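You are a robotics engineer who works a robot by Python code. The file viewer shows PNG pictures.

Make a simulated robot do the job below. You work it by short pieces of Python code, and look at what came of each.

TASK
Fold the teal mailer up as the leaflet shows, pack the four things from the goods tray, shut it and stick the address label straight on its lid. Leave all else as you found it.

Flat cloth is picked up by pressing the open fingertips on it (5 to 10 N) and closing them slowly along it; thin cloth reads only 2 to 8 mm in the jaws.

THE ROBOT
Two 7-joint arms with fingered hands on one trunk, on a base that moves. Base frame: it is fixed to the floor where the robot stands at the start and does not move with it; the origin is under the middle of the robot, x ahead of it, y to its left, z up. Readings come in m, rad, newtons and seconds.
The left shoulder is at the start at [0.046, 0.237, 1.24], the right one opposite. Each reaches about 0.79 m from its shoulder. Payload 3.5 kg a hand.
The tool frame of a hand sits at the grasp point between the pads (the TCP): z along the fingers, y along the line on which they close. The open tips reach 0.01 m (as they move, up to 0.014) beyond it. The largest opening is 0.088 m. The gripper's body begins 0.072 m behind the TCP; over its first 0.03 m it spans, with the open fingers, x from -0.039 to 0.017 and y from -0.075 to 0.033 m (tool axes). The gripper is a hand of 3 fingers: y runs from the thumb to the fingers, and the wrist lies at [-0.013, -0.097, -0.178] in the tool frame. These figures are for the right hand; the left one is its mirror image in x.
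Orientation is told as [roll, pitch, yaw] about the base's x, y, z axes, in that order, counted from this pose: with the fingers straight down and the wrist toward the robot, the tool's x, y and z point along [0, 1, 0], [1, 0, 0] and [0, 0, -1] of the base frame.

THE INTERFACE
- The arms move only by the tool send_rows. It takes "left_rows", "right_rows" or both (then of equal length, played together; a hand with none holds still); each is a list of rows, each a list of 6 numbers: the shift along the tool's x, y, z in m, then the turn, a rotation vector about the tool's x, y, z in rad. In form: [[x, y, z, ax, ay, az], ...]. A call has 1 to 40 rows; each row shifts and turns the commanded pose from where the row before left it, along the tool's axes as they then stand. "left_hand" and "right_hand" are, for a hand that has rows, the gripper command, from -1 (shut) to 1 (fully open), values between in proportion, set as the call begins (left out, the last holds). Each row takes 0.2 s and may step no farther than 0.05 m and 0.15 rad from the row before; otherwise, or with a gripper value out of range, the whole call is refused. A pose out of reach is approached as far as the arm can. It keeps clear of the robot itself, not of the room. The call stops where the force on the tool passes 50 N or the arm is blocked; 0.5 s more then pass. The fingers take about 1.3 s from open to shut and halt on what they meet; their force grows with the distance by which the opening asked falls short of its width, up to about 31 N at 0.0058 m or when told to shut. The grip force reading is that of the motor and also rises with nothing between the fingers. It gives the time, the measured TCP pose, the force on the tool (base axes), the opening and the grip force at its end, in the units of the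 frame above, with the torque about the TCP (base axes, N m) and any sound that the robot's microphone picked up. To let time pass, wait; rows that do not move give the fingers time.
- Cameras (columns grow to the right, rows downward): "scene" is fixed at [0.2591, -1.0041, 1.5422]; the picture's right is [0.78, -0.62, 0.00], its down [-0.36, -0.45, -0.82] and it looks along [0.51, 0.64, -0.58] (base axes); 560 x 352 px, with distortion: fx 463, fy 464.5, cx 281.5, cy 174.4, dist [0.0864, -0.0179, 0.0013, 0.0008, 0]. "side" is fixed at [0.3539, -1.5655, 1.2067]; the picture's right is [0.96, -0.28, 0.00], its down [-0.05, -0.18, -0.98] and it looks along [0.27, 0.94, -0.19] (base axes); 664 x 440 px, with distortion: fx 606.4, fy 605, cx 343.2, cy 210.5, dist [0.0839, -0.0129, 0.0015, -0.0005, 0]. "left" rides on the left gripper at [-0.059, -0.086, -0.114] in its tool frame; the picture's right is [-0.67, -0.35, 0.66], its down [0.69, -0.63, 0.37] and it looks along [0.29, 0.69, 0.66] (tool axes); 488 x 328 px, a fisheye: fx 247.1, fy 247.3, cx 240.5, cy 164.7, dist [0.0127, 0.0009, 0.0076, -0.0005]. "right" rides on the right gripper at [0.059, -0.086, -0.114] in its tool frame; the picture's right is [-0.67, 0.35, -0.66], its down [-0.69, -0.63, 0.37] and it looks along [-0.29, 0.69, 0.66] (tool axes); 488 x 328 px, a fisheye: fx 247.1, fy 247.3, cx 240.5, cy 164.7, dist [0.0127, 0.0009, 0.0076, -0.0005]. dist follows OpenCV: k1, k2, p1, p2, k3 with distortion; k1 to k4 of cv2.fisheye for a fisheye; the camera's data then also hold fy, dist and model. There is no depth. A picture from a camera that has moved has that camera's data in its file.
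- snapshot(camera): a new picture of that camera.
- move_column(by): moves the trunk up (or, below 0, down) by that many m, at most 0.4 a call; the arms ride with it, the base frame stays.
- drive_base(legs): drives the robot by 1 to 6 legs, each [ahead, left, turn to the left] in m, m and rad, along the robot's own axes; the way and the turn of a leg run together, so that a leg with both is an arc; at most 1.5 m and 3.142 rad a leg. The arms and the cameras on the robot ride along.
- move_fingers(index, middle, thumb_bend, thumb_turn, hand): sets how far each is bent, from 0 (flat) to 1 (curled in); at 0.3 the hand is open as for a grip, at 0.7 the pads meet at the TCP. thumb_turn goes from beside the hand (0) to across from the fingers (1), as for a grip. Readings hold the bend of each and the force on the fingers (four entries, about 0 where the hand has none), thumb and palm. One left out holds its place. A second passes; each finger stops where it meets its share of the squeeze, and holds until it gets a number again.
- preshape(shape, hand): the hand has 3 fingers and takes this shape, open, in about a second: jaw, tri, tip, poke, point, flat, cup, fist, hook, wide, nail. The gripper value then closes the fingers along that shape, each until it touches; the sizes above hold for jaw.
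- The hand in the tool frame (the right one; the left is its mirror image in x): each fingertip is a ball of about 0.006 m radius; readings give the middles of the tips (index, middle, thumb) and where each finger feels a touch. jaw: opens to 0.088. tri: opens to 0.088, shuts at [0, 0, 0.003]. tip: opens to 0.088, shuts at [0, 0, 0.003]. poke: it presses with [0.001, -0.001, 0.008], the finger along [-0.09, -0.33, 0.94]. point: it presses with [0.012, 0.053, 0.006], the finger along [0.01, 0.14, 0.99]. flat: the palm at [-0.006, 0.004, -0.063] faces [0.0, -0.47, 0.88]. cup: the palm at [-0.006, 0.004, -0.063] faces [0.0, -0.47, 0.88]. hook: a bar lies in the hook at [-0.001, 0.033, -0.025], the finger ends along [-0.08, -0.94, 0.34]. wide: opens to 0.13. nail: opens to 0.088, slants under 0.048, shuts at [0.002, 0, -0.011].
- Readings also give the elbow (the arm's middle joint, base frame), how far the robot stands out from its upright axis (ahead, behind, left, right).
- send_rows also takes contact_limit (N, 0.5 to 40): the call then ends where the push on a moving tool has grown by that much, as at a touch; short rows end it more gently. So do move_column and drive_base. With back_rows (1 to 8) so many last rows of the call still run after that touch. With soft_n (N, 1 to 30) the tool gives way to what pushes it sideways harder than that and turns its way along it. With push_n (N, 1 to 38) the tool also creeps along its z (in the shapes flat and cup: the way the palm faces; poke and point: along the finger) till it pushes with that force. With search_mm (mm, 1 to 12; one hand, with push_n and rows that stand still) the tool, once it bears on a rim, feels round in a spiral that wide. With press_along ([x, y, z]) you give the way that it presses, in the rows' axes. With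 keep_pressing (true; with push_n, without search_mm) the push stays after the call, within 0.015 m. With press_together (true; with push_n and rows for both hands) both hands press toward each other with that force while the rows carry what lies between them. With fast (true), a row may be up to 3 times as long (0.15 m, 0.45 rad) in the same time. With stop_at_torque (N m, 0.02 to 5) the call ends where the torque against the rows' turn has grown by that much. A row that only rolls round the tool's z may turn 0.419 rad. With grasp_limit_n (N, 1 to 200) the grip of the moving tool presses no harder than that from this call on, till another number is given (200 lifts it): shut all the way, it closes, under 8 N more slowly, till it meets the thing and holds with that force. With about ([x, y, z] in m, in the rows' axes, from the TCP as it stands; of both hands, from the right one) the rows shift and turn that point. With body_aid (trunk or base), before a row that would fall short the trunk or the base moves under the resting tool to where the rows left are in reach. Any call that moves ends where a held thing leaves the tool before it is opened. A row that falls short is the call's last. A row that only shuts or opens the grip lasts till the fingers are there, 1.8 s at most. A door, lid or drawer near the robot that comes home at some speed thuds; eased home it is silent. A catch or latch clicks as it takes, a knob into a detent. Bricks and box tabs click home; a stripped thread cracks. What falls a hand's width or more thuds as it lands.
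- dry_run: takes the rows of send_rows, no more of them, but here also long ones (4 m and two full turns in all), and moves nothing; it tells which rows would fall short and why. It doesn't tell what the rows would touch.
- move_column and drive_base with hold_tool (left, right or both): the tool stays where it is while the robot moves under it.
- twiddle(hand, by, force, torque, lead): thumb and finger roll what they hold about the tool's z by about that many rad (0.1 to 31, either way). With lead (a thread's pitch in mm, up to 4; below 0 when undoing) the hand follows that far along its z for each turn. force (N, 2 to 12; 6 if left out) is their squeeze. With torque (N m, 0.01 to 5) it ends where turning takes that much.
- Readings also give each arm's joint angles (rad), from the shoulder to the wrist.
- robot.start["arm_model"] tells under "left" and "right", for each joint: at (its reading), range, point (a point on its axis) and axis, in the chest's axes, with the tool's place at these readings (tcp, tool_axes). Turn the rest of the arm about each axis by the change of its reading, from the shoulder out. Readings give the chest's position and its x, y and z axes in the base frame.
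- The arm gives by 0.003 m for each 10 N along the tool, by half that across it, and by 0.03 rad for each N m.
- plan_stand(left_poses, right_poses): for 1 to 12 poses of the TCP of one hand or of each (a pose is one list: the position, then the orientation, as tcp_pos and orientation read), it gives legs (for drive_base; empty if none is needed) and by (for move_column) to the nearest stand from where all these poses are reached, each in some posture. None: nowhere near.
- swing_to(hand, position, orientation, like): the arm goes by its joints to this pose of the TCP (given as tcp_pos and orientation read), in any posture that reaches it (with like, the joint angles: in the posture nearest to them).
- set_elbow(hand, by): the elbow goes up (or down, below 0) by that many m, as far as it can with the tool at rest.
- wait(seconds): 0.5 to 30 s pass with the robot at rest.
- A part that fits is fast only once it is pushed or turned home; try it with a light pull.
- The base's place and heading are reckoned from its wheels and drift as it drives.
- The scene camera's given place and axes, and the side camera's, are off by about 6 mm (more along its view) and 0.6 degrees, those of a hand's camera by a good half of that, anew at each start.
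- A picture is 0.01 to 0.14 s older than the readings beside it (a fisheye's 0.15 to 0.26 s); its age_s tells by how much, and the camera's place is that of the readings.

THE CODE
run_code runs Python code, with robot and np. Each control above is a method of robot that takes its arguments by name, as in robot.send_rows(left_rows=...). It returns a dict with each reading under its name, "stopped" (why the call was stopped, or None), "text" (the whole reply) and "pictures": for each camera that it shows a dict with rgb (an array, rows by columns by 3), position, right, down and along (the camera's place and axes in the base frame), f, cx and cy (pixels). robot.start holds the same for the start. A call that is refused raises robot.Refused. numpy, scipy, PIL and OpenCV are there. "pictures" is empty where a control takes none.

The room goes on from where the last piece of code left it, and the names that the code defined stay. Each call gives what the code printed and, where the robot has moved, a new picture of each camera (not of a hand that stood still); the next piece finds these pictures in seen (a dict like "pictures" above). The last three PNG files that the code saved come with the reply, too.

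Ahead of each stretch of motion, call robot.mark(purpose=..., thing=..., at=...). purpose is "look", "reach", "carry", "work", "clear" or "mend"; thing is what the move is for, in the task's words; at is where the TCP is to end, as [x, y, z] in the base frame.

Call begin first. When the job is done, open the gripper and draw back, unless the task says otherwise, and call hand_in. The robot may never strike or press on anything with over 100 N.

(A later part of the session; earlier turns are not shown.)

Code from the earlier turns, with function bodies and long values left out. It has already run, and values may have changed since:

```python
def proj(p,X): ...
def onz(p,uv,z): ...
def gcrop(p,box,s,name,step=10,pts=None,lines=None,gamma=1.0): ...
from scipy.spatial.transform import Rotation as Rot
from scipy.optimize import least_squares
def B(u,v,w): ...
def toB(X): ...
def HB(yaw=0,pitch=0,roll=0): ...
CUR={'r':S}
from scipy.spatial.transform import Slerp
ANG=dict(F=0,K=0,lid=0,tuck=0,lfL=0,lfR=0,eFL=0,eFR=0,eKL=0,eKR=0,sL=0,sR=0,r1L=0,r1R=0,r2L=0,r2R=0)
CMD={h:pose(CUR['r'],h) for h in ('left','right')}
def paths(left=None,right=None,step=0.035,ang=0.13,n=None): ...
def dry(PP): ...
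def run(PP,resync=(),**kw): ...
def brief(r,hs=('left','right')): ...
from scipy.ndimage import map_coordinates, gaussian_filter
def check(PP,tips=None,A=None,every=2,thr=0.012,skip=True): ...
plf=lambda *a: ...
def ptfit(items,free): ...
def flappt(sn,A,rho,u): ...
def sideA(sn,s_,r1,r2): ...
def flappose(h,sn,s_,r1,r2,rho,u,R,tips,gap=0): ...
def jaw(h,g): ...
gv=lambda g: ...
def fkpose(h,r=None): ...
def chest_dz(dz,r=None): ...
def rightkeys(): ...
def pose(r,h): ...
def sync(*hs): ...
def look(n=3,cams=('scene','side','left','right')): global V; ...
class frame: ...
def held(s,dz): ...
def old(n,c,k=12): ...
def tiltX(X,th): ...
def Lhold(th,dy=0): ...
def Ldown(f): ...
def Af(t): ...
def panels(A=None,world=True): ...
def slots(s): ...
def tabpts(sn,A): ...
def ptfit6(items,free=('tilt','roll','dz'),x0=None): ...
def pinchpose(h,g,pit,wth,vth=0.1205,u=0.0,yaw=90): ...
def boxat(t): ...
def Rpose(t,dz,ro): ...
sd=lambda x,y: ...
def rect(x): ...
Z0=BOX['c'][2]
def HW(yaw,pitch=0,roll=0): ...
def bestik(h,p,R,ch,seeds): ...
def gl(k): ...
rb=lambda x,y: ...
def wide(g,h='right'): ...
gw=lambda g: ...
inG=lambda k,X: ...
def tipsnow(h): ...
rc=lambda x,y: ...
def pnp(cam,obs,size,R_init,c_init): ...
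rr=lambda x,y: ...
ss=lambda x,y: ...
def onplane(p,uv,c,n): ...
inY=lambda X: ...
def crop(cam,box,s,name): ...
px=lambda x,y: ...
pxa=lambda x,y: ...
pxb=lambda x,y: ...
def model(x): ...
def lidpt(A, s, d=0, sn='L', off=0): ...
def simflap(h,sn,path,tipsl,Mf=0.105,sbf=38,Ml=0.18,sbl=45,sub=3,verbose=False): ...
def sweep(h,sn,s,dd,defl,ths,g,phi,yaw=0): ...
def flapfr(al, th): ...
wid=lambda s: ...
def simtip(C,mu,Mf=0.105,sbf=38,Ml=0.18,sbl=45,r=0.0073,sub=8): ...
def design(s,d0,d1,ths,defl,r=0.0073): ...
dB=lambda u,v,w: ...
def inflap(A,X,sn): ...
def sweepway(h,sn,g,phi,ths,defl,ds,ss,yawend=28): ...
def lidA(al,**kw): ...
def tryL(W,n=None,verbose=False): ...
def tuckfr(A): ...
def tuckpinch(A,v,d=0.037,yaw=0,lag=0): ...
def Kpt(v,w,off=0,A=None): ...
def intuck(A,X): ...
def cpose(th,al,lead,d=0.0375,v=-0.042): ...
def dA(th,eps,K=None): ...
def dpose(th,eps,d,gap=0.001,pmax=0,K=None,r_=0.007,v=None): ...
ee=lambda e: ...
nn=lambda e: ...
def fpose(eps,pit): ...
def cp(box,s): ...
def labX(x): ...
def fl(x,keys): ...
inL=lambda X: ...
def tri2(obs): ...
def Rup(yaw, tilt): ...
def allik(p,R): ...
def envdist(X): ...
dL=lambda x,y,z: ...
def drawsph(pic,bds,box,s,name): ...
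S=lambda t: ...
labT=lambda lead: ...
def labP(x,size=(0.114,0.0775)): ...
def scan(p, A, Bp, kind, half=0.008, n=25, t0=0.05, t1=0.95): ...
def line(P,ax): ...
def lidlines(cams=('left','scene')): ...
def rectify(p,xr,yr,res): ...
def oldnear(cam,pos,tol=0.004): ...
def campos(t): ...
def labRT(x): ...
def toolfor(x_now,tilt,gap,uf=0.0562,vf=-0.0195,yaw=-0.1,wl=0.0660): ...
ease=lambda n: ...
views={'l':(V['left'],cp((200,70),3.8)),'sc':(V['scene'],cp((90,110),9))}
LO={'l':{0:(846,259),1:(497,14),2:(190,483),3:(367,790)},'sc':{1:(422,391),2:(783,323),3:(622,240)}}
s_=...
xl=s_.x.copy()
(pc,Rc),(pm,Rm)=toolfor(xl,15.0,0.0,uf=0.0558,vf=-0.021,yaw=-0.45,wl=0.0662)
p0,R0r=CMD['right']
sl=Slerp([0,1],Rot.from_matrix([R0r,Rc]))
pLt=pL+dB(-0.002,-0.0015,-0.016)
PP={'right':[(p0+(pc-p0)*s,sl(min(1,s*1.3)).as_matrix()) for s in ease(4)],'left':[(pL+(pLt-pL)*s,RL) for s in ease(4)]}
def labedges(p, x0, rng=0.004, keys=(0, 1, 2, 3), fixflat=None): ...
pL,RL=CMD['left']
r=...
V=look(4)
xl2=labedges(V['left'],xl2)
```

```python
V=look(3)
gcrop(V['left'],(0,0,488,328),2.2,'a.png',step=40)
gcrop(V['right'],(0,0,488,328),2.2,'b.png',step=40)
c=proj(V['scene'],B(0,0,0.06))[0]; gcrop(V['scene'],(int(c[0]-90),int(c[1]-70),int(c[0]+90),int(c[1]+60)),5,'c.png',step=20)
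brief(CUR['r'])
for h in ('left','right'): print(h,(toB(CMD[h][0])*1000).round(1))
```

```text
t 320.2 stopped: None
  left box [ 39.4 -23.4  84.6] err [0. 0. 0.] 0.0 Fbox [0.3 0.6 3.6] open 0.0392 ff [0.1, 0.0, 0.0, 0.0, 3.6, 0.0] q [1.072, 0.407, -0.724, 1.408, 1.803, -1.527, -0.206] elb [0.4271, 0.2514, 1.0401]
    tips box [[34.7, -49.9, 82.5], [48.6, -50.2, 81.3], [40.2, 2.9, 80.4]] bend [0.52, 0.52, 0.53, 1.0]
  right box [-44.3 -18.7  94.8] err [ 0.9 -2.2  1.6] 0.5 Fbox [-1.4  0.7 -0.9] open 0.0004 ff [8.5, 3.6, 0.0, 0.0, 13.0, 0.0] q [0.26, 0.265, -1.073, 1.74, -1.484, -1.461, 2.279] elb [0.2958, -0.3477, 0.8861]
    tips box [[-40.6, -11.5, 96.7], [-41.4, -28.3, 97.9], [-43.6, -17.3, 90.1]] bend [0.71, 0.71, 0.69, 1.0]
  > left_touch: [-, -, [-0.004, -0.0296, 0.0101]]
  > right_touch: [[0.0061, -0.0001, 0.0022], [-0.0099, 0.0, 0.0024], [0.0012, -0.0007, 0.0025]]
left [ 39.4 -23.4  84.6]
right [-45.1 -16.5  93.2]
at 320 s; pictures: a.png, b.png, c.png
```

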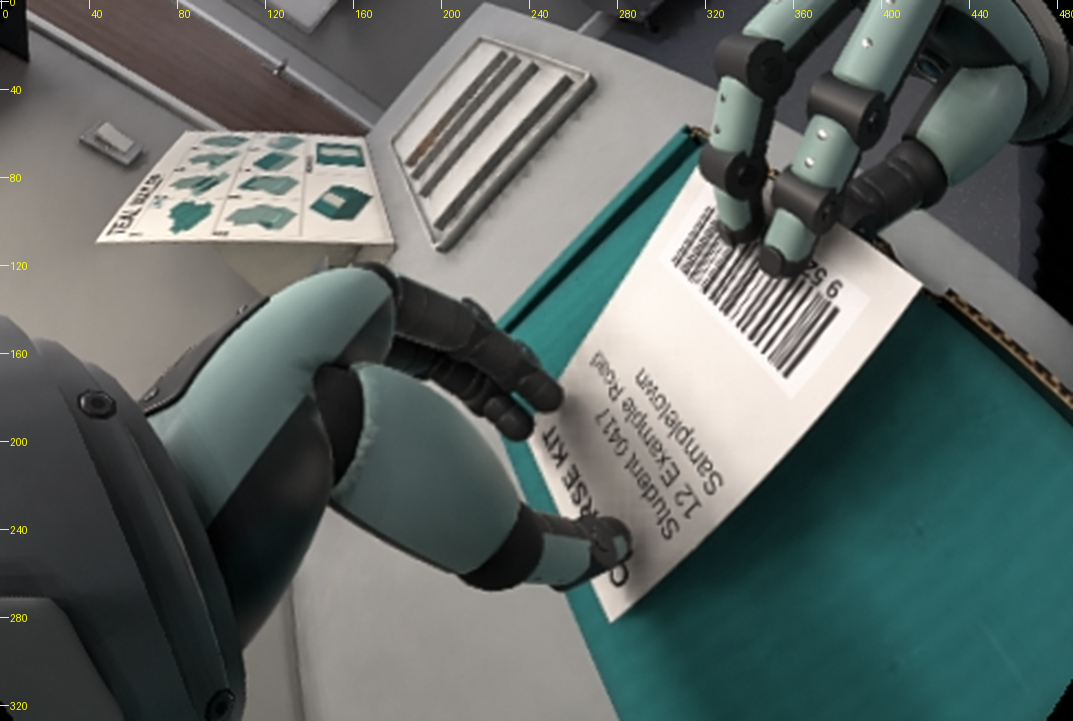

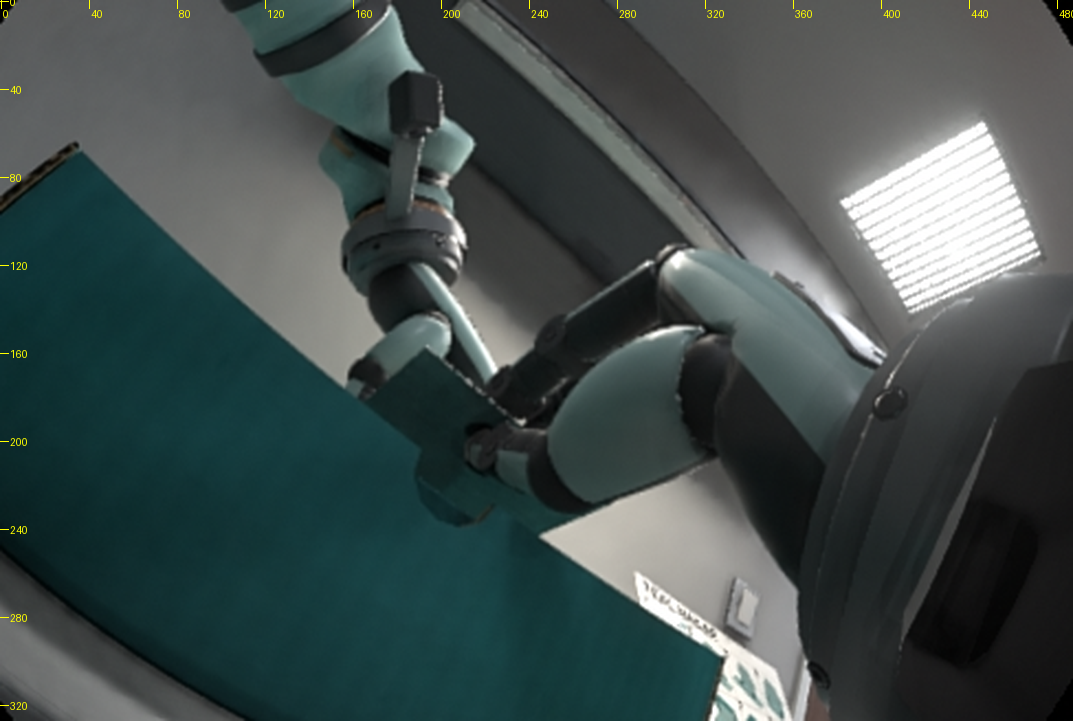

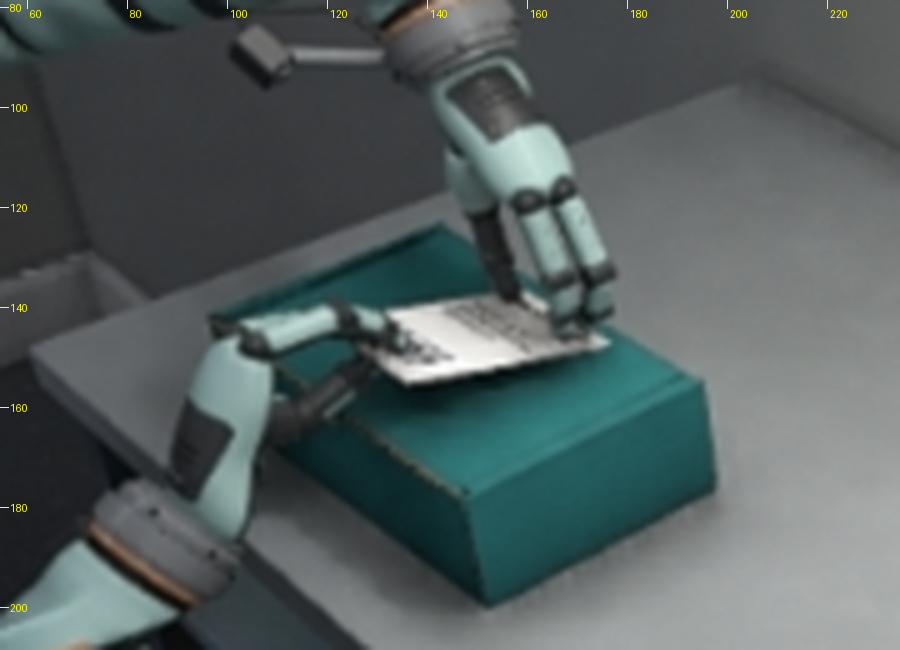

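```python
sync('right')
p0,R_=CMD['right']
offs=[(0,0,0)]*4+[(-0.001,0,-0.001),(-0.003,0,-0.002),(-0.006,0,-0.003),(-0.009,0,-0.004),(-0.012,0,-0.005),(-0.015,0,-0.006),(-0.018,0,-0.007),(-0.021,0,-0.008),(-0.025,0,-0.009),(-0.029,0,-0.009),(-0.033,0,-0.009),(-0.036,0,-0.009)]
PP={'right':[(p0+dB(*o),R_) for o in offs]}
dry(PP)
robot.mark(purpose='clear',thing='address label',at=PP['right'][-1][0].round(4).tolist())
r=run(PP,right_hand=gw(0.008)); brief(r,('left',)); print(r.get('left_still pressing with'))
V=look(3)
gcrop(V['left'],(0,0,488,328),2.2,'a.png',step=40)
c=proj(V['scene'],B(0,0,0.06))[0]; gcrop(V['scene'],(int(c[0]-90),int(c[1]-70),int(c[0]+90),int(c[1]+60)),5,'c.png',step=20)
```

```text
every row is in reach
right fingertips at the last pose, as now bent (base frame): [[0.534, -0.035, 0.929], [0.536, -0.051, 0.93], [0.532, -0.041, 0.922]]
t 324.5 stopped: None
  right box [-78.2 -19.   86.3] err [ 2.  -0.3  0.5] 0.1 Fbox [-0.7 -0.3 -0.3] open 0.0098 ff [0.0, 0.0, 0.0, 0.0, 0.0, 0.0] q [0.188, 0.276, -1.122, 1.773, -1.531, -1.508, 2.295] elb [0.2745, -0.3552, 0.8818]
    tips box [[-74.1, -14.9, 94.4], [-74.1, -29.8, 94.3], [-77.4, -18.3, 75.5]] bend [0.68, 0.68, 0.66, 1.0]
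t 324.5 stopped: None
  left box [ 39.5 -23.3  79.4] err [ 0.2  0.1 -5.1] 0.2 Fbox [ 0.1  0.5 -0.9] open 0.0399 ff [0.0, 0.0, 0.1, 0.0, 0.0, 0.0] q [1.063, 0.403, -0.724, 1.401, 1.798, -1.52, -0.222] elb [0.4246, 0.2524, 1.0374]
    tips box [[34.8, -49.8, 77.4], [48.7, -50.1, 76.2], [39.5, 3.3, 76.0]] bend [0.52, 0.52, 0.51, 1.0]
2.2
at 325 s; pictures: scene, right, left, side, a.png, c.png
```

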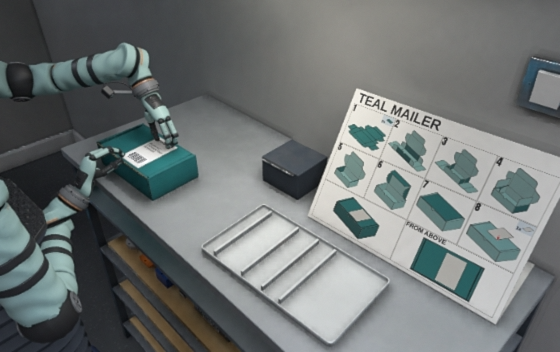

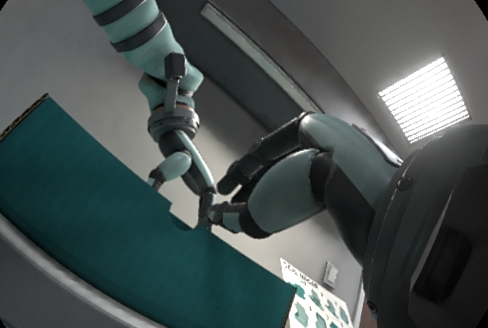

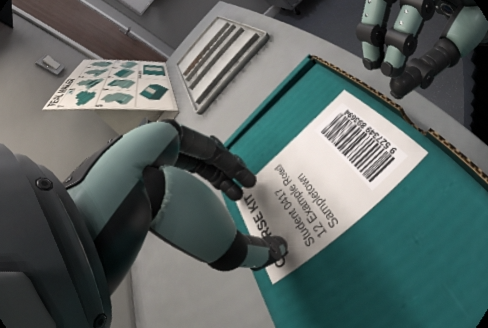

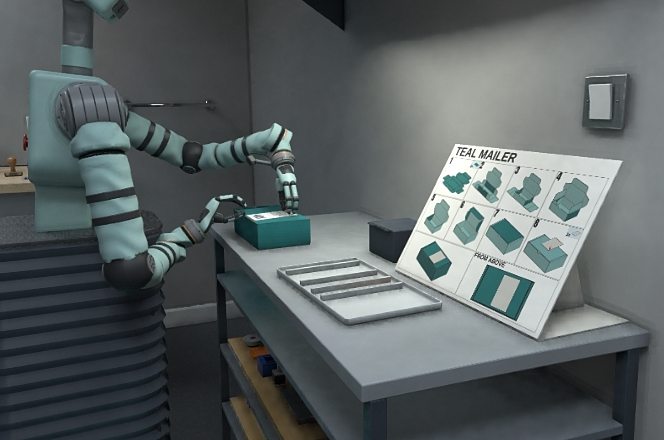

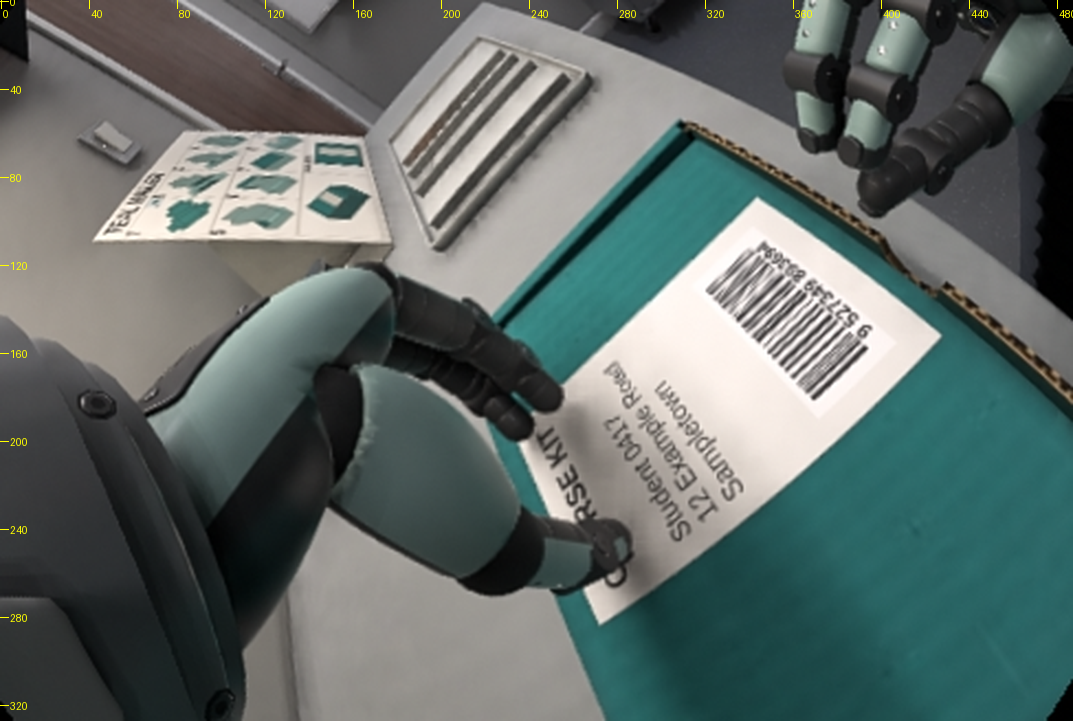

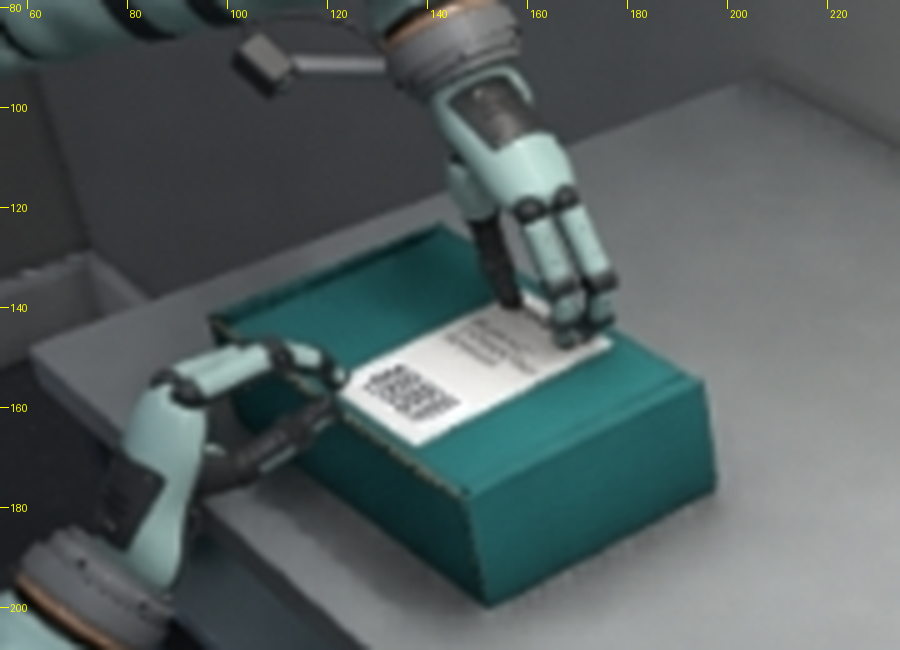

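```python
x0=np.array([0.001,-0.023,0.0655,0,-1.3,0])
xl3=labedges(V['left'],x0,fixflat=(0.0655,-1.3,0))
xs3=labedges(V['scene'],xl3,rng=0.006,fixflat=(0.0655,-1.3,0))
lidlines()
Q=labP(xl3)
gcrop(V['left'],(200,40,488,328),3.6,'a.png',step=40,lines=[np.r_[Q,Q[:1]]])
c=proj(V['scene'],np.array([0.85,-0.72,0.95]))[0]
gcrop(V['scene'],(310,85,560,330),4.2,'b.png',step=20)
gcrop(V['side'],(390,135,630,345),4.5,'c.png',step=20)
```

```text
label [  0.4 -20.7  65.5] [ 0.24 -1.3   0.  ] dsize [-1.5 -2.4] n [24 19 13 24] mad 0.07 [[-56.7, 17.8, 64.2], [-56.4, -59.7, 64.2], [57.6, -59.2, 66.8], [57.2, 18.3, 66.8]]
label [ -0.6 -19.6  65.5] [ 2.08 -1.3   0.  ] dsize [-0.1 -0.1] n [0 1 1 0] mad 0.0 [[-59.0, 17.1, 64.2], [-56.2, -60.4, 64.2], [57.7, -56.2, 66.8], [54.9, 21.2, 66.8]]
left front gap {'at0': np.float64(-64.0), 'yaw': np.float64(-1.17), 'n': 7, 'mad': 0.11}
scene right foot {'at0': np.float64(-113.7), 'yaw': np.float64(0.23), 'n': 25, 'mad': 0.26}
scene front foot {'at0': np.float64(-66.5), 'yaw': np.float64(-0.03), 'n': 20, 'mad': 0.15}
at 325 s; pictures: a.png, b.png, c.png
```

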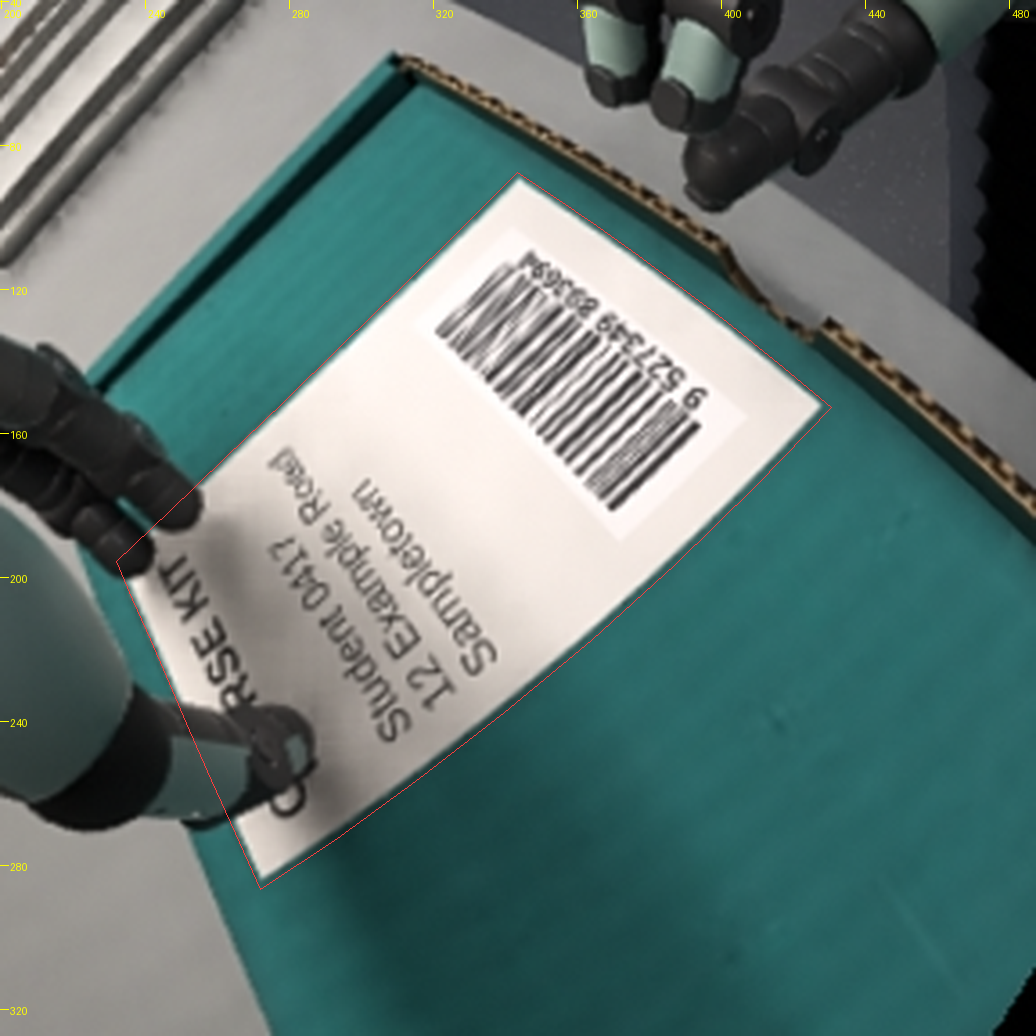

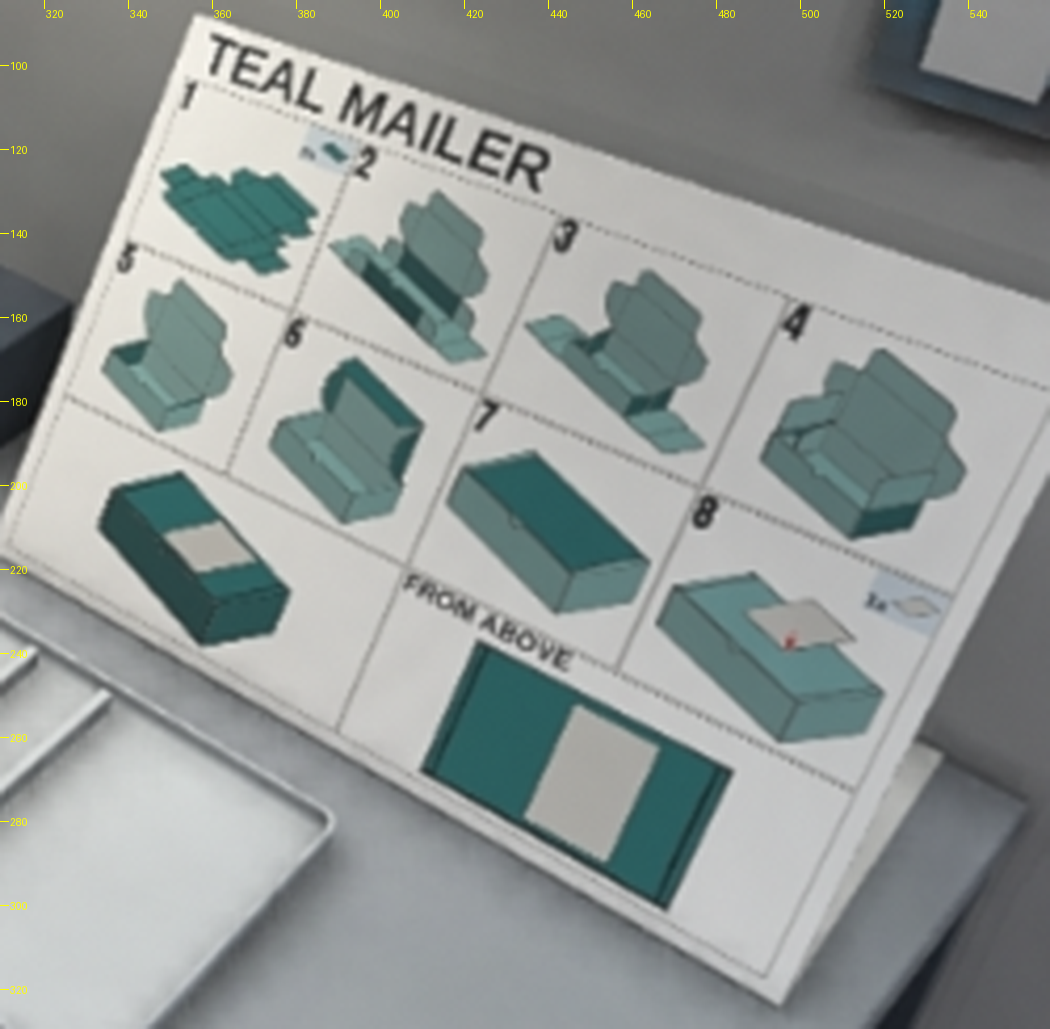

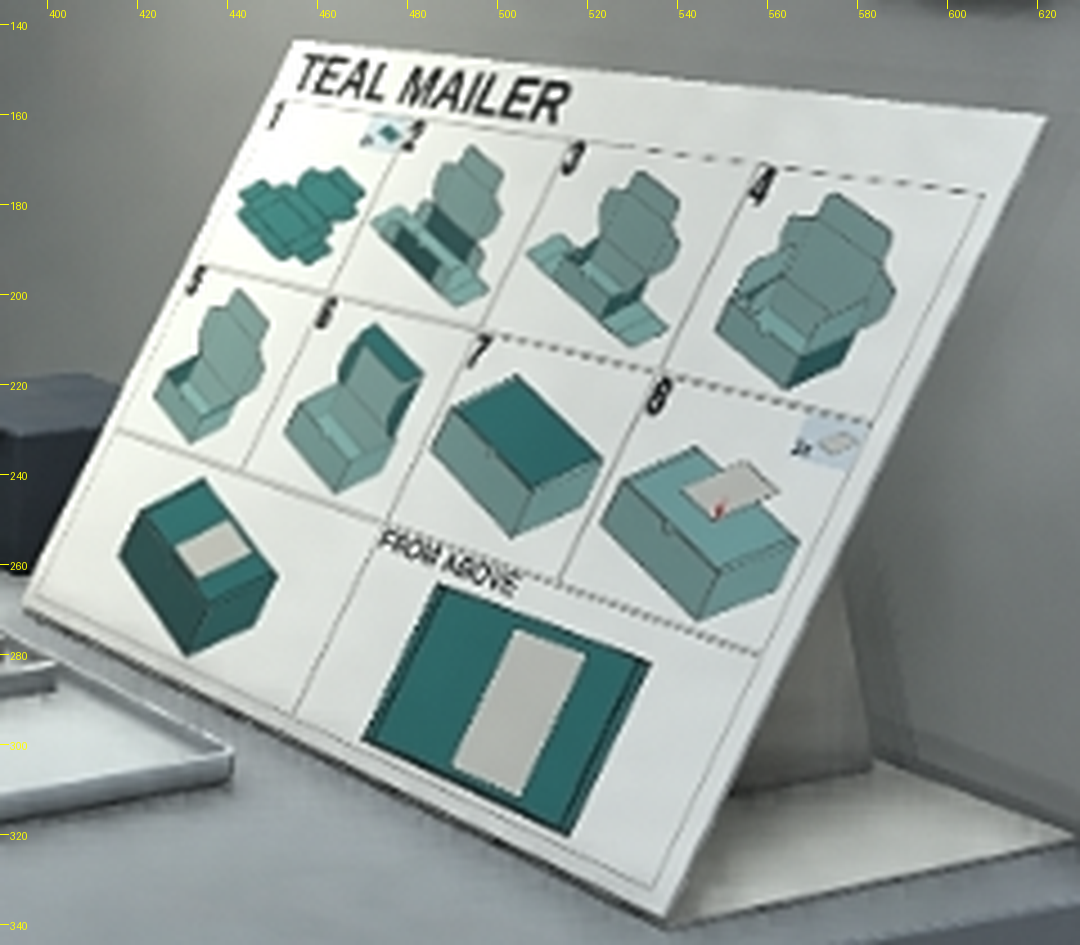

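```python
sync('left')
robot.mark(purpose='work',thing='address label',at=(CMD['left'][0]+[0,0,-0.004]).round(4).tolist())
r=run({'left':[CMD['left']]*7},resync=('left',),push_n=8)
print(r['text'][-900:]); print(r.get('left_mean force'))
V=look(3,('left','scene'))
x=labedges(V['left'],xl3,fixflat=(0.0655,-1.3,0))
gcrop(V['left'],(200,40,488,328),3.6,'a.png',step=40)
```

```text
t 326.1 stopped: None
  left box [ 37.5 -22.7  78.2] err [0. 0. 0.] 0.0 Fbox [0.3 0.4 8.2] open 0.0392 ff [0.1, 0.1, 0.0, 0.0, 8.4, 0.0] q [1.065, 0.4, -0.73, 1.398, 1.794, -1.52, -0.22] elb [0.427, 0.2496, 1.0395]
    tips box [[32.7, -49.2, 76.0], [46.6, -49.5, 74.8], [38.3, 4.4, 73.6]] bend [0.52, 0.52, 0.54, 1.0]
  > left_touch: [-, -, [-0.0028, -0.0298, 0.0099]]
eft_elbow: [0.427, 0.2496, 1.0395]
right_tcp_pos: [0.5321, -0.0431, 0.9266]
right_orientation: [0.581, -1.455, -0.416]
right_force: [0.3, -0.1, -0.6]
right_mean force: [0.0, 0.21, 0.02]
right_ft_torque: [0.01, 0.0, 0.0]
right_opening: 0.0098
right_grip_force: 0.1
right_shape: wide
right_bend: [0.68, 0.68, 0.66, 1.0]
right_finger forces: [0.0, 0.0, 0.0, 0.0, 0.0, 0.1]
right_fingertips: [[0.0045, 0.0082, 0.0034], [-0.0103, 0.009, 0.0032], [0.0, -0.0107, 0.0019]]
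right_joint angles: [0.188, 0.276, -1.122, 1.772, -1.531, -1.508, 2.295]
right_elbow: [0.2743, -0.359, 0.8793]
left joints allow a turn about the tool's z of: [1.222, -2.443]
trunk travel left (down, up): [-0.256, 0.199]
robot x, y, heading: [0.1563, -0.0789, 0.139]
stands out: [0.566, 0.252, 0.361, 0.358]
chest position: [0.1535, -0.076, 1.1802]
chest axes: [[0.9843, 0.1405, -0.107], [-0.1413, 0.99, 0.0], [0.1059, 0.0152, 0.9943]]
[0.18, 0.54, 7.81]
label [ -1.7 -20.1  65.5] [ 0.21 -1.3   0.  ] dsize [-1.1 -1.9] n [24 19 13 24] mad 0.07 [[-58.8, 18.4, 64.2], [-58.6, -59.1, 64.2], [55.4, -58.6, 66.8], [55.1, 18.9, 66.8]]
at 326 s; pictures: scene, side, a.png
```

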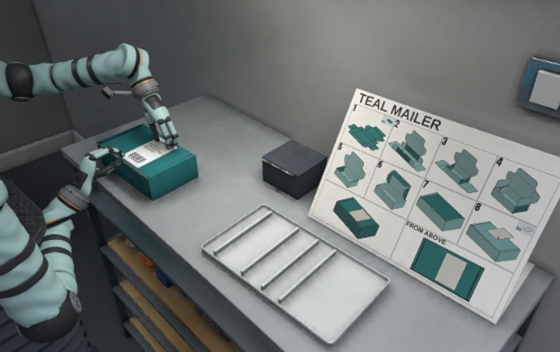

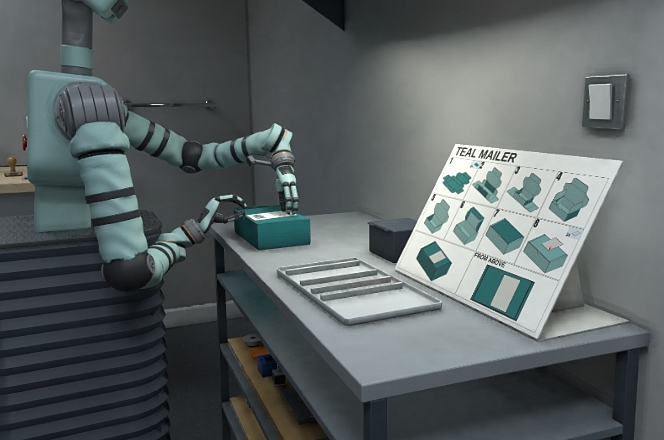

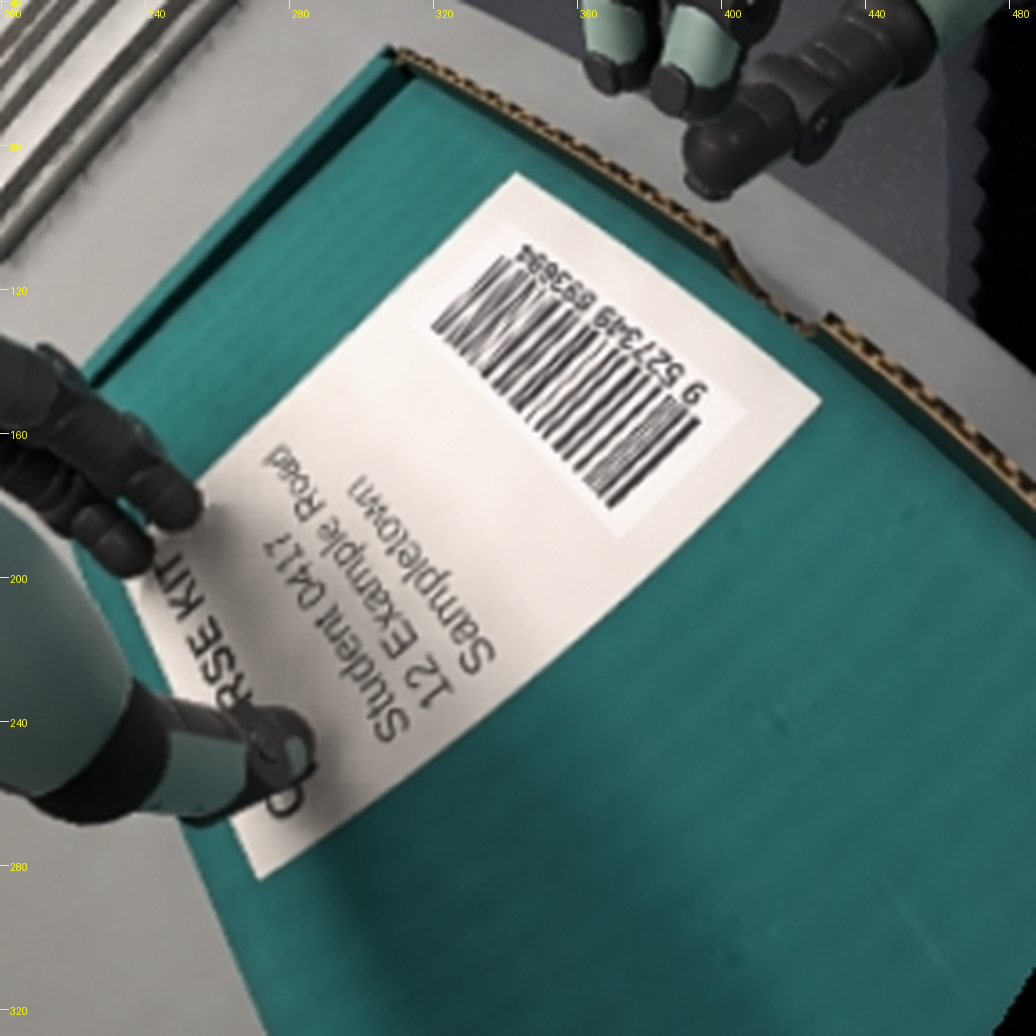

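```python
sync('left','right')
print(ANG)
print([j['range'] for j in (robot.start['arm_model']['left']['joints'] if isinstance(robot.start['arm_model']['left'],dict) and 'joints' in robot.start['arm_model']['left'] else [])])
Rr=CMD['right'][1]
for end,Re in (((-0.09,-0.17,0.20),HB(3,-84)),((-0.09,-0.2,0.22),HB(10,-70)),((-0.07,-0.2,0.22),HB(10,-60))):
    PP=paths(left=[(B(0.030,-0.0225,0.092),HB(-90,-1.5)),(B(0.008,-0.0215,0.092),HB(-90,0)),(B(0.0,-0.021,0.080),HB(-90,0.5))],right=[(B(-0.088,-0.05,0.125),Rr),(B(*end),Re)],step=0.03)
    print(end,len(PP['left'])); dry(PP); check(PP,A=ANG,every=2)
```

```text
{'F': np.float64(91.29126424291177), 'K': np.float64(86.21278205187689), 'lid': 92.5, 'tuck': 89, 'lfL': 96, 'lfR': 96, 'eFL': 90, 'eFR': 90, 'eKL': 90, 'eKR': 90, 'sL': 91, 'sR': np.float64(94.01349440737616), 'r1L': 88, 'r1R': 88, 'r2L': 91, 'r2R': 91, 'tilt': 0, 'roll': 0, 'dz': 0}
[]
(-0.09, -0.17, 0.2) 7
every row is in reach
left fingertips at the last pose, as now bent (base frame): [[0.612, -0.062, 0.914], [0.626, -0.059, 0.913], [0.609, -0.008, 0.914]]
right fingertips at the last pose, as now bent (base frame): [[0.548, -0.189, 1.048], [0.551, -0.204, 1.048], [0.546, -0.195, 1.029]]
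0 left m0.81 e0.000 thumb2~lid:10 middle3~lid:11 index3~lid:12
0 right m0.63 e0.000 
2 left m0.83 e0.000 
2 right m0.41 e0.000 
4 left m0.85 e0.000 
4 right m0.22 e0.000 
6 left m0.86 e0.000 middle3~lid:2 index3~lid:3 thumb2~lid:3 middle2~lid:11
6 right m0.10 e0.000 
(-0.09, -0.2, 0.22) 8
right hand would fall short: row 7, 8 (row 7: joint 4 at its end (1 is at the shoulder); short by 0.026 m and 0.052 rad; the last pose is in reach with the trunk moved by 0.05 m; with body_aid the robot looks for a place from which the rows are in reach)
left fingertips at the last pose, as now bent (base frame): [[0.612, -0.062, 0.914], [0.626, -0.06, 0.913], [0.609, -0.009, 0.914]]
right fingertips at the last pose, as now bent (base frame): [[0.553, -0.218, 1.067], [0.558, -0.232, 1.067], [0.548, -0.225, 1.049]]
0 left m0.81 e0.000 thumb2~lid:9 middle3~lid:10 index3~lid:11
0 right m0.62 e0.000 
2 left m0.83 e0.000 
2 right m0.35 e0.000 
4 left m0.85 e0.000 
4 right m0.10 e0.000 
6 left m0.86 e0.000 middle3~lid:9 index3~lid:10 thumb2~lid:10
6 right m0.00 e0.012 
7 left m0.86 e0.000 middle3~lid:2 index3~lid:3 thumb2~lid:3 middle2~lid:11
7 right m0.00 e0.025 
(-0.07, -0.2, 0.22) 8
right hand would fall short: row 6, 7, 8 (row 6: joint 4 at its end (1 is at the shoulder); short by 0.017 m and 0.052 rad; the last pose is in reach with the trunk moved by 0.05 m; with body_aid the robot looks for a place from which the rows are in reach)
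left fingertips at the last pose, as now bent (base frame): [[0.612, -0.062, 0.914], [0.626, -0.06, 0.913], [0.609, -0.009, 0.914]]
right fingertips at the last pose, as now bent (base frame): [[0.574, -0.215, 1.066], [0.579, -0.229, 1.066], [0.566, -0.223, 1.049]]
0 left m0.81 e0.000 thumb2~lid:9 middle3~lid:10 index3~lid:11
0 right m0.62 e0.000 
2 left m0.83 e0.000 
2 right m0.33 e0.000 
4 left m0.85 e0.000 
4 right m0.05 e0.000 
6 left m0.86 e0.000 middle3~lid:9 index3~lid:10 thumb2~lid:10
6 right m0.00 e0.025 
7 left m0.86 e0.000 middle3~lid:2 index3~lid:3 thumb2~lid:3 middle2~lid:11
7 right m0.00 e0.038
at 326 s; pictures: scene, side
```

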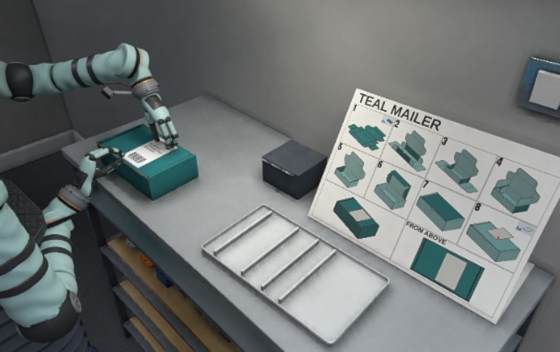

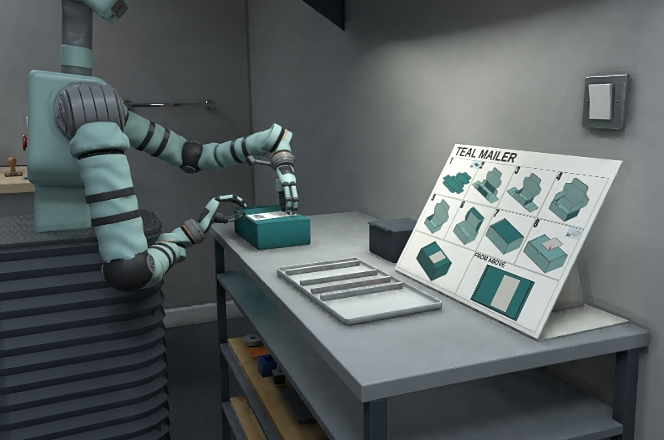

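```python
PP=paths(left=[(B(0.030,-0.0225,0.092),HB(-90,-1.5)),(B(0.008,-0.0215,0.092),HB(-90,0)),(B(0.0,-0.021,0.0795),HB(-90,0.5))],right=[(B(-0.092,-0.055,0.125),Rr),(B(-0.085,-0.22,0.165),HB(0,-84))],step=0.03)
print(len(PP['left'])); dry(PP); check(PP,tips={'right':wide(0.125)},A=ANG,every=1,thr=0.03)
print([(toB(p)*1000).round(0).tolist() for p,_ in PP['left']])
```

```text
8
every row is in reach
left fingertips at the last pose, as now bent (base frame): [[0.612, -0.062, 0.913], [0.626, -0.06, 0.912], [0.609, -0.009, 0.914]]
right fingertips at the last pose, as now bent (base frame): [[0.56, -0.238, 1.013], [0.563, -0.253, 1.013], [0.558, -0.243, 0.994]]
0 left m0.81 e0.000 thumb2~lid:9 middle3~lid:10 index3~lid:11 middle2~lid:20 index2~lid:23 middle3~K:25
0 right m0.62 e0.000 
1 left m0.82 e0.000 thumb2~lid:14 middle3~lid:15 index3~lid:16 middle2~lid:25 index2~lid:28
1 right m0.51 e0.000 
2 left m0.83 e0.000 middle3~lid:15 thumb2~lid:15 index3~lid:16 middle2~lid:25 index2~lid:28
2 right m0.43 e0.000 
3 left m0.84 e0.000 middle3~lid:15 thumb2~lid:15 index3~lid:16 middle2~lid:25 index2~lid:28
3 right m0.35 e0.000 
4 left m0.85 e0.000 middle3~lid:14 index3~lid:15 thumb2~lid:15 middle2~lid:24 index2~lid:27
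4 right m0.29 e0.000 
5 left m0.86 e0.000 middle3~lid:14 thumb2~lid:14 index3~lid:15 middle2~lid:24 index2~lid:27
5 right m0.24 e0.000 
6 left m0.86 e0.000 middle3~lid:9 index3~lid:10 thumb2~lid:10 middle2~lid:19 index2~lid:22
6 right m0.21 e0.000 
7 left m0.86 e0.000 middle3~lid:1 index3~lid:2 thumb2~lid:2 middle2~lid:11 index2~lid:14
7 right m0.21 e0.000 
[[35.0, -23.0, 86.0], [32.0, -23.0, 91.0], [27.0, -22.0, 92.0], [20.0, -22.0, 92.0], [12.0, -22.0, 92.0], [7.0, -21.0, 92.0], [3.0, -21.0, 87.0], [0.0, -21.0, 80.0]]
at 326 s; pictures: scene, side
```

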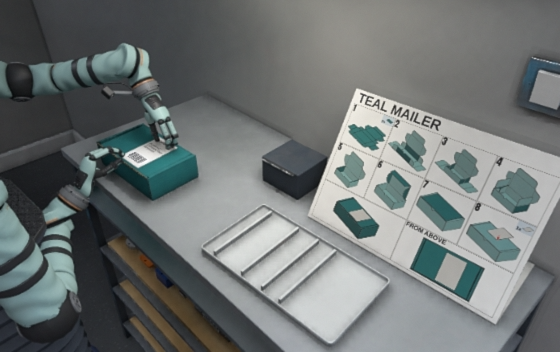

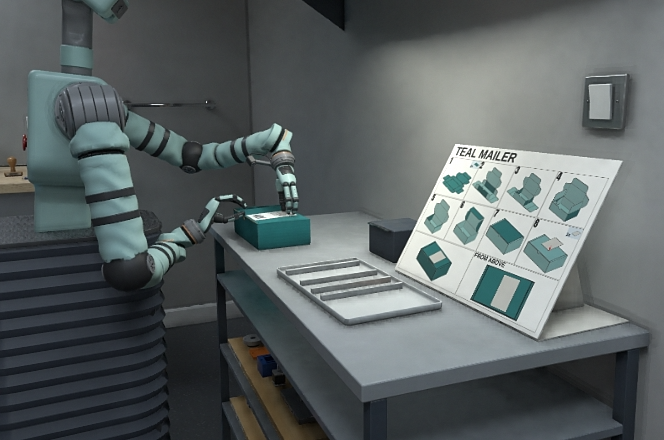

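```python
PP=paths(left=[(B(0.033,-0.0225,0.094),HB(-90,-1.5)),(B(0.006,-0.0215,0.094),HB(-90,0)),(B(-0.001,-0.021,0.081),HB(-90,0.5))],right=[(B(-0.092,-0.055,0.125),Rr),(B(-0.085,-0.22,0.165),HB(0,-84))],step=0.03)
robot.mark(purpose='work',thing='address label',at=B(0,-0.021,0.076).round(4).tolist())
r=run(PP,right_hand=1.0)
r=run({'left':[CMD['left']]*8},resync=('left',),push_n=10)
print(r.get('left_mean force'))
V=look(3,('left','scene'))
x=labedges(V['left'],xl3,fixflat=(0.0655,-1.3,0))
gcrop(V['left'],(150,40,488,328),3.2,'a.png',step=40)
```

```text
t 328.9 stopped: None
  left box [ -1.7 -23.1  78.1] err [-0.7 -2.1 -2.9] 0.7 Fbox [ 0.3  0.3 -0.4] open 0.0396 ff [0.1, 0.0, 0.1, 0.1, 0.0, 0.1] q [1.026, 0.456, -0.784, 1.599, 1.742, -1.524, -0.054] elb [0.417, 0.2691, 1.032]
    tips box [[-6.2, -49.5, 74.9], [7.7, -49.7, 73.7], [-1.8, 3.1, 75.5]] bend [0.52, 0.52, 0.5, 1.0]
  right box [ -86.8 -219.8  163.5] err [-1.8  0.2 -1.5] 0.6 Fbox [-0.3 -0.3  0.2] open 0.1295 ff [0.0, 0.0, 0.0, 0.0, 0.0, 0.0] q [-0.014, 0.953, -0.822, 2.311, -1.337, -1.403, 2.372] elb [0.2558, -0.5409, 0.9869]
    tips box [[-91.4, -215.7, 235.5], [-90.9, -229.6, 235.5], [-107.1, -219.1, 94.4]] bend [0.13, 0.15, 0.0, 1.0]
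t 330.8 stopped: None
  left box [  0.5 -23.7  75.9] err [0. 0. 0.] 0.0 Fbox [ 0.2 -1.1 11.5] open 0.0392 ff [0.1, 8.3, 0.0, 0.0, 2.8, 0.0] q [1.028, 0.449, -0.789, 1.587, 1.737, -1.522, -0.059] elb [0.4207, 0.2672, 1.0329]
    tips box [[-4.1, -50.1, 72.6], [9.4, -48.5, 72.6], [0.1, 2.1, 72.6]] bend [0.52, 0.53, 0.53, 1.0]
  > left_touch: [-, [0.0114, 0.0235, 0.0089], [-0.0021, -0.0296, 0.0099]]
[0.12, -0.45, 8.62]
label [ -0.3 -20.1  65.5] [ 0.21 -1.3   0.  ] dsize [-0.8 -2.2] n [24 12 11 24] mad 0.07 [[-57.5, 18.4, 64.2], [-57.2, -59.1, 64.2], [56.8, -58.7, 66.8], [56.5, 18.8, 66.8]]
at 331 s; pictures: scene, right, left, side, a.png
```

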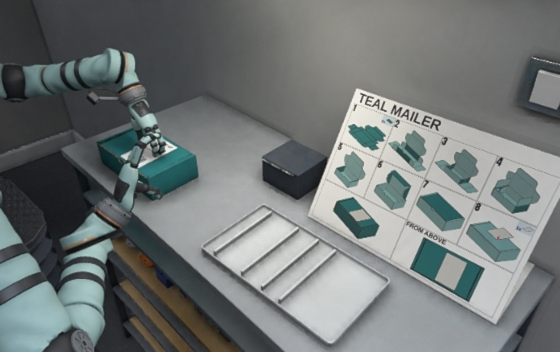

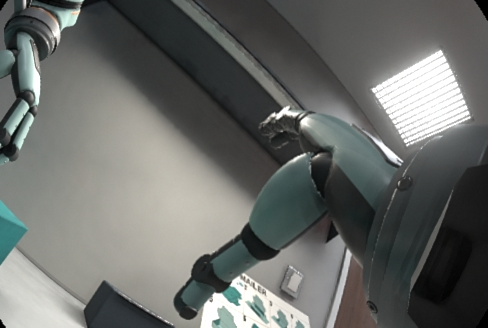

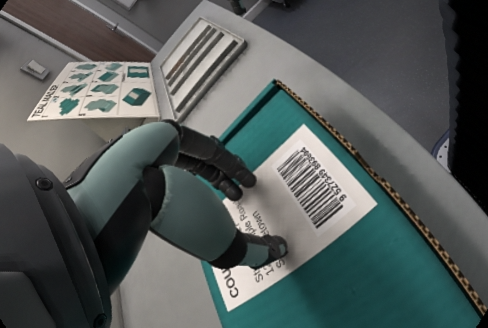

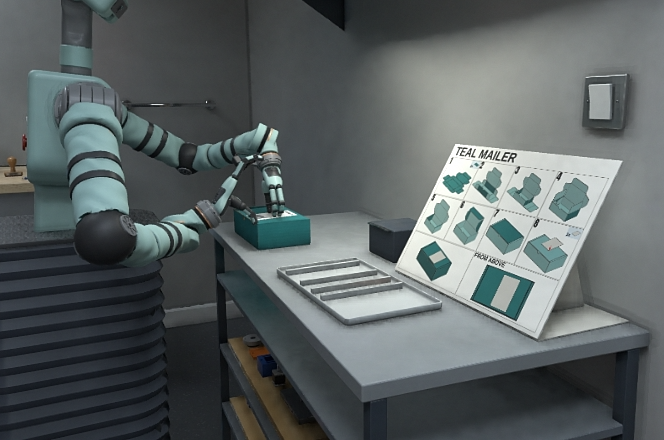

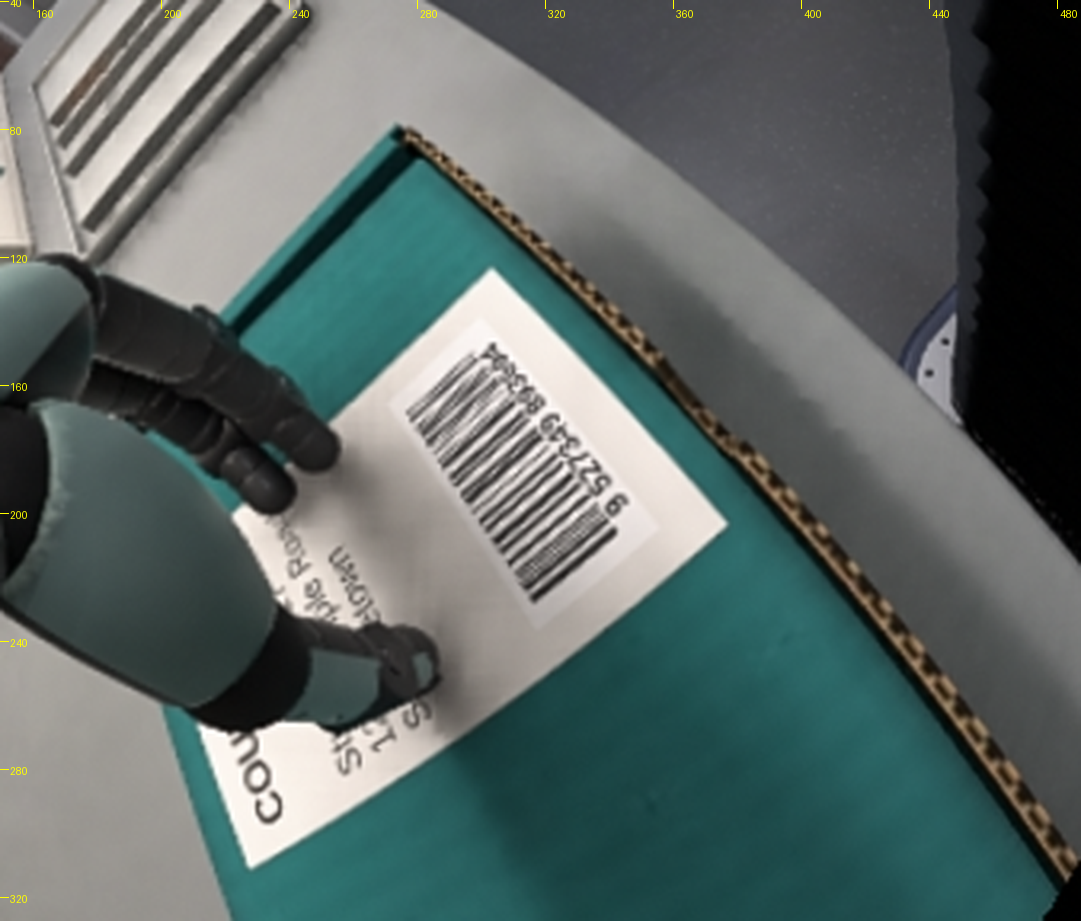

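```python
PP=paths(left=[(B(-0.004,-0.0225,0.091),HB(-90,0.3)),(B(-0.031,-0.021,0.091),HB(-90,0)),(B(-0.039,-0.0195,0.080),HB(-90,0))],n=6)
dry(PP); check(PP,A=ANG,every=5)
robot.mark(purpose='work',thing='address label',at=B(-0.039,-0.021,0.074).round(4).tolist())
r=run(PP)
r=run({'left':[CMD['left']]*8},resync=('left',),push_n=9)
print(r.get('left_mean force'))
V=look(3,('left','scene'))
x=labedges(V['left'],xl3,fixflat=(0.0655,-1.3,0))
gcrop(V['left'],(150,40,488,328),3.2,'a.png',step=40)
```

```text
every row is in reach
left fingertips at the last pose, as now bent (base frame): [[0.571, -0.064, 0.913], [0.584, -0.061, 0.913], [0.568, -0.012, 0.913]]
0 left m0.86 e0.000 index3~lid:10 thumb2~lid:10 middle3~lid:11
5 left m0.76 e0.000 index3~lid:2 middle3~lid:2 thumb2~lid:2 index3~tuck:10 middle2~lid:11
t 332.4 stopped: None
  left box [-41.2 -17.4  75.8] err [-2.2  2.1 -4.2] 0.3 Fbox [-0.5  0.4 -0.3] open 0.0396 ff [0.0, 0.1, 0.0, 0.0, 0.0, 0.1] q [0.977, 0.508, -0.819, 1.772, 1.712, -1.517, 0.051] elb [0.4059, 0.2847, 1.0288]
    tips box [[-46.0, -43.7, 72.6], [-32.8, -43.3, 72.7], [-40.8, 9.5, 72.9]] bend [0.52, 0.52, 0.53, 1.0]
t 334.4 stopped: None
  left box [-39.7 -18.   73.8] err [0. 0. 0.] 0.0 Fbox [1.7 0.3 9.8] open 0.0393 ff [0.0, 7.8, 0.1, 0.0, 1.3, 0.0] q [0.97, 0.506, -0.817, 1.768, 1.702, -1.508, 0.04] elb [0.4029, 0.2814, 1.0214]
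    tips box [[-44.4, -44.4, 70.7], [-30.4, -42.9, 71.9], [-40.1, 7.7, 70.5]] bend [0.52, 0.53, 0.52, 1.0]
  > left_touch: [-, [0.0123, 0.0245, 0.0098], [-0.0036, -0.0294, 0.01]]
[0.71, -0.12, 8.01]
label [ -2.1 -18.5  65.5] [ 0.1 -1.3  0. ] dsize [-0.5 -2.9] n [24  3 24 22] mad 0.07 [[-59.1, 20.2, 64.2], [-59.0, -57.3, 64.2], [55.0, -57.1, 66.8], [54.9, 20.4, 66.8]]
at 334 s; pictures: scene, left, side, a.png
```

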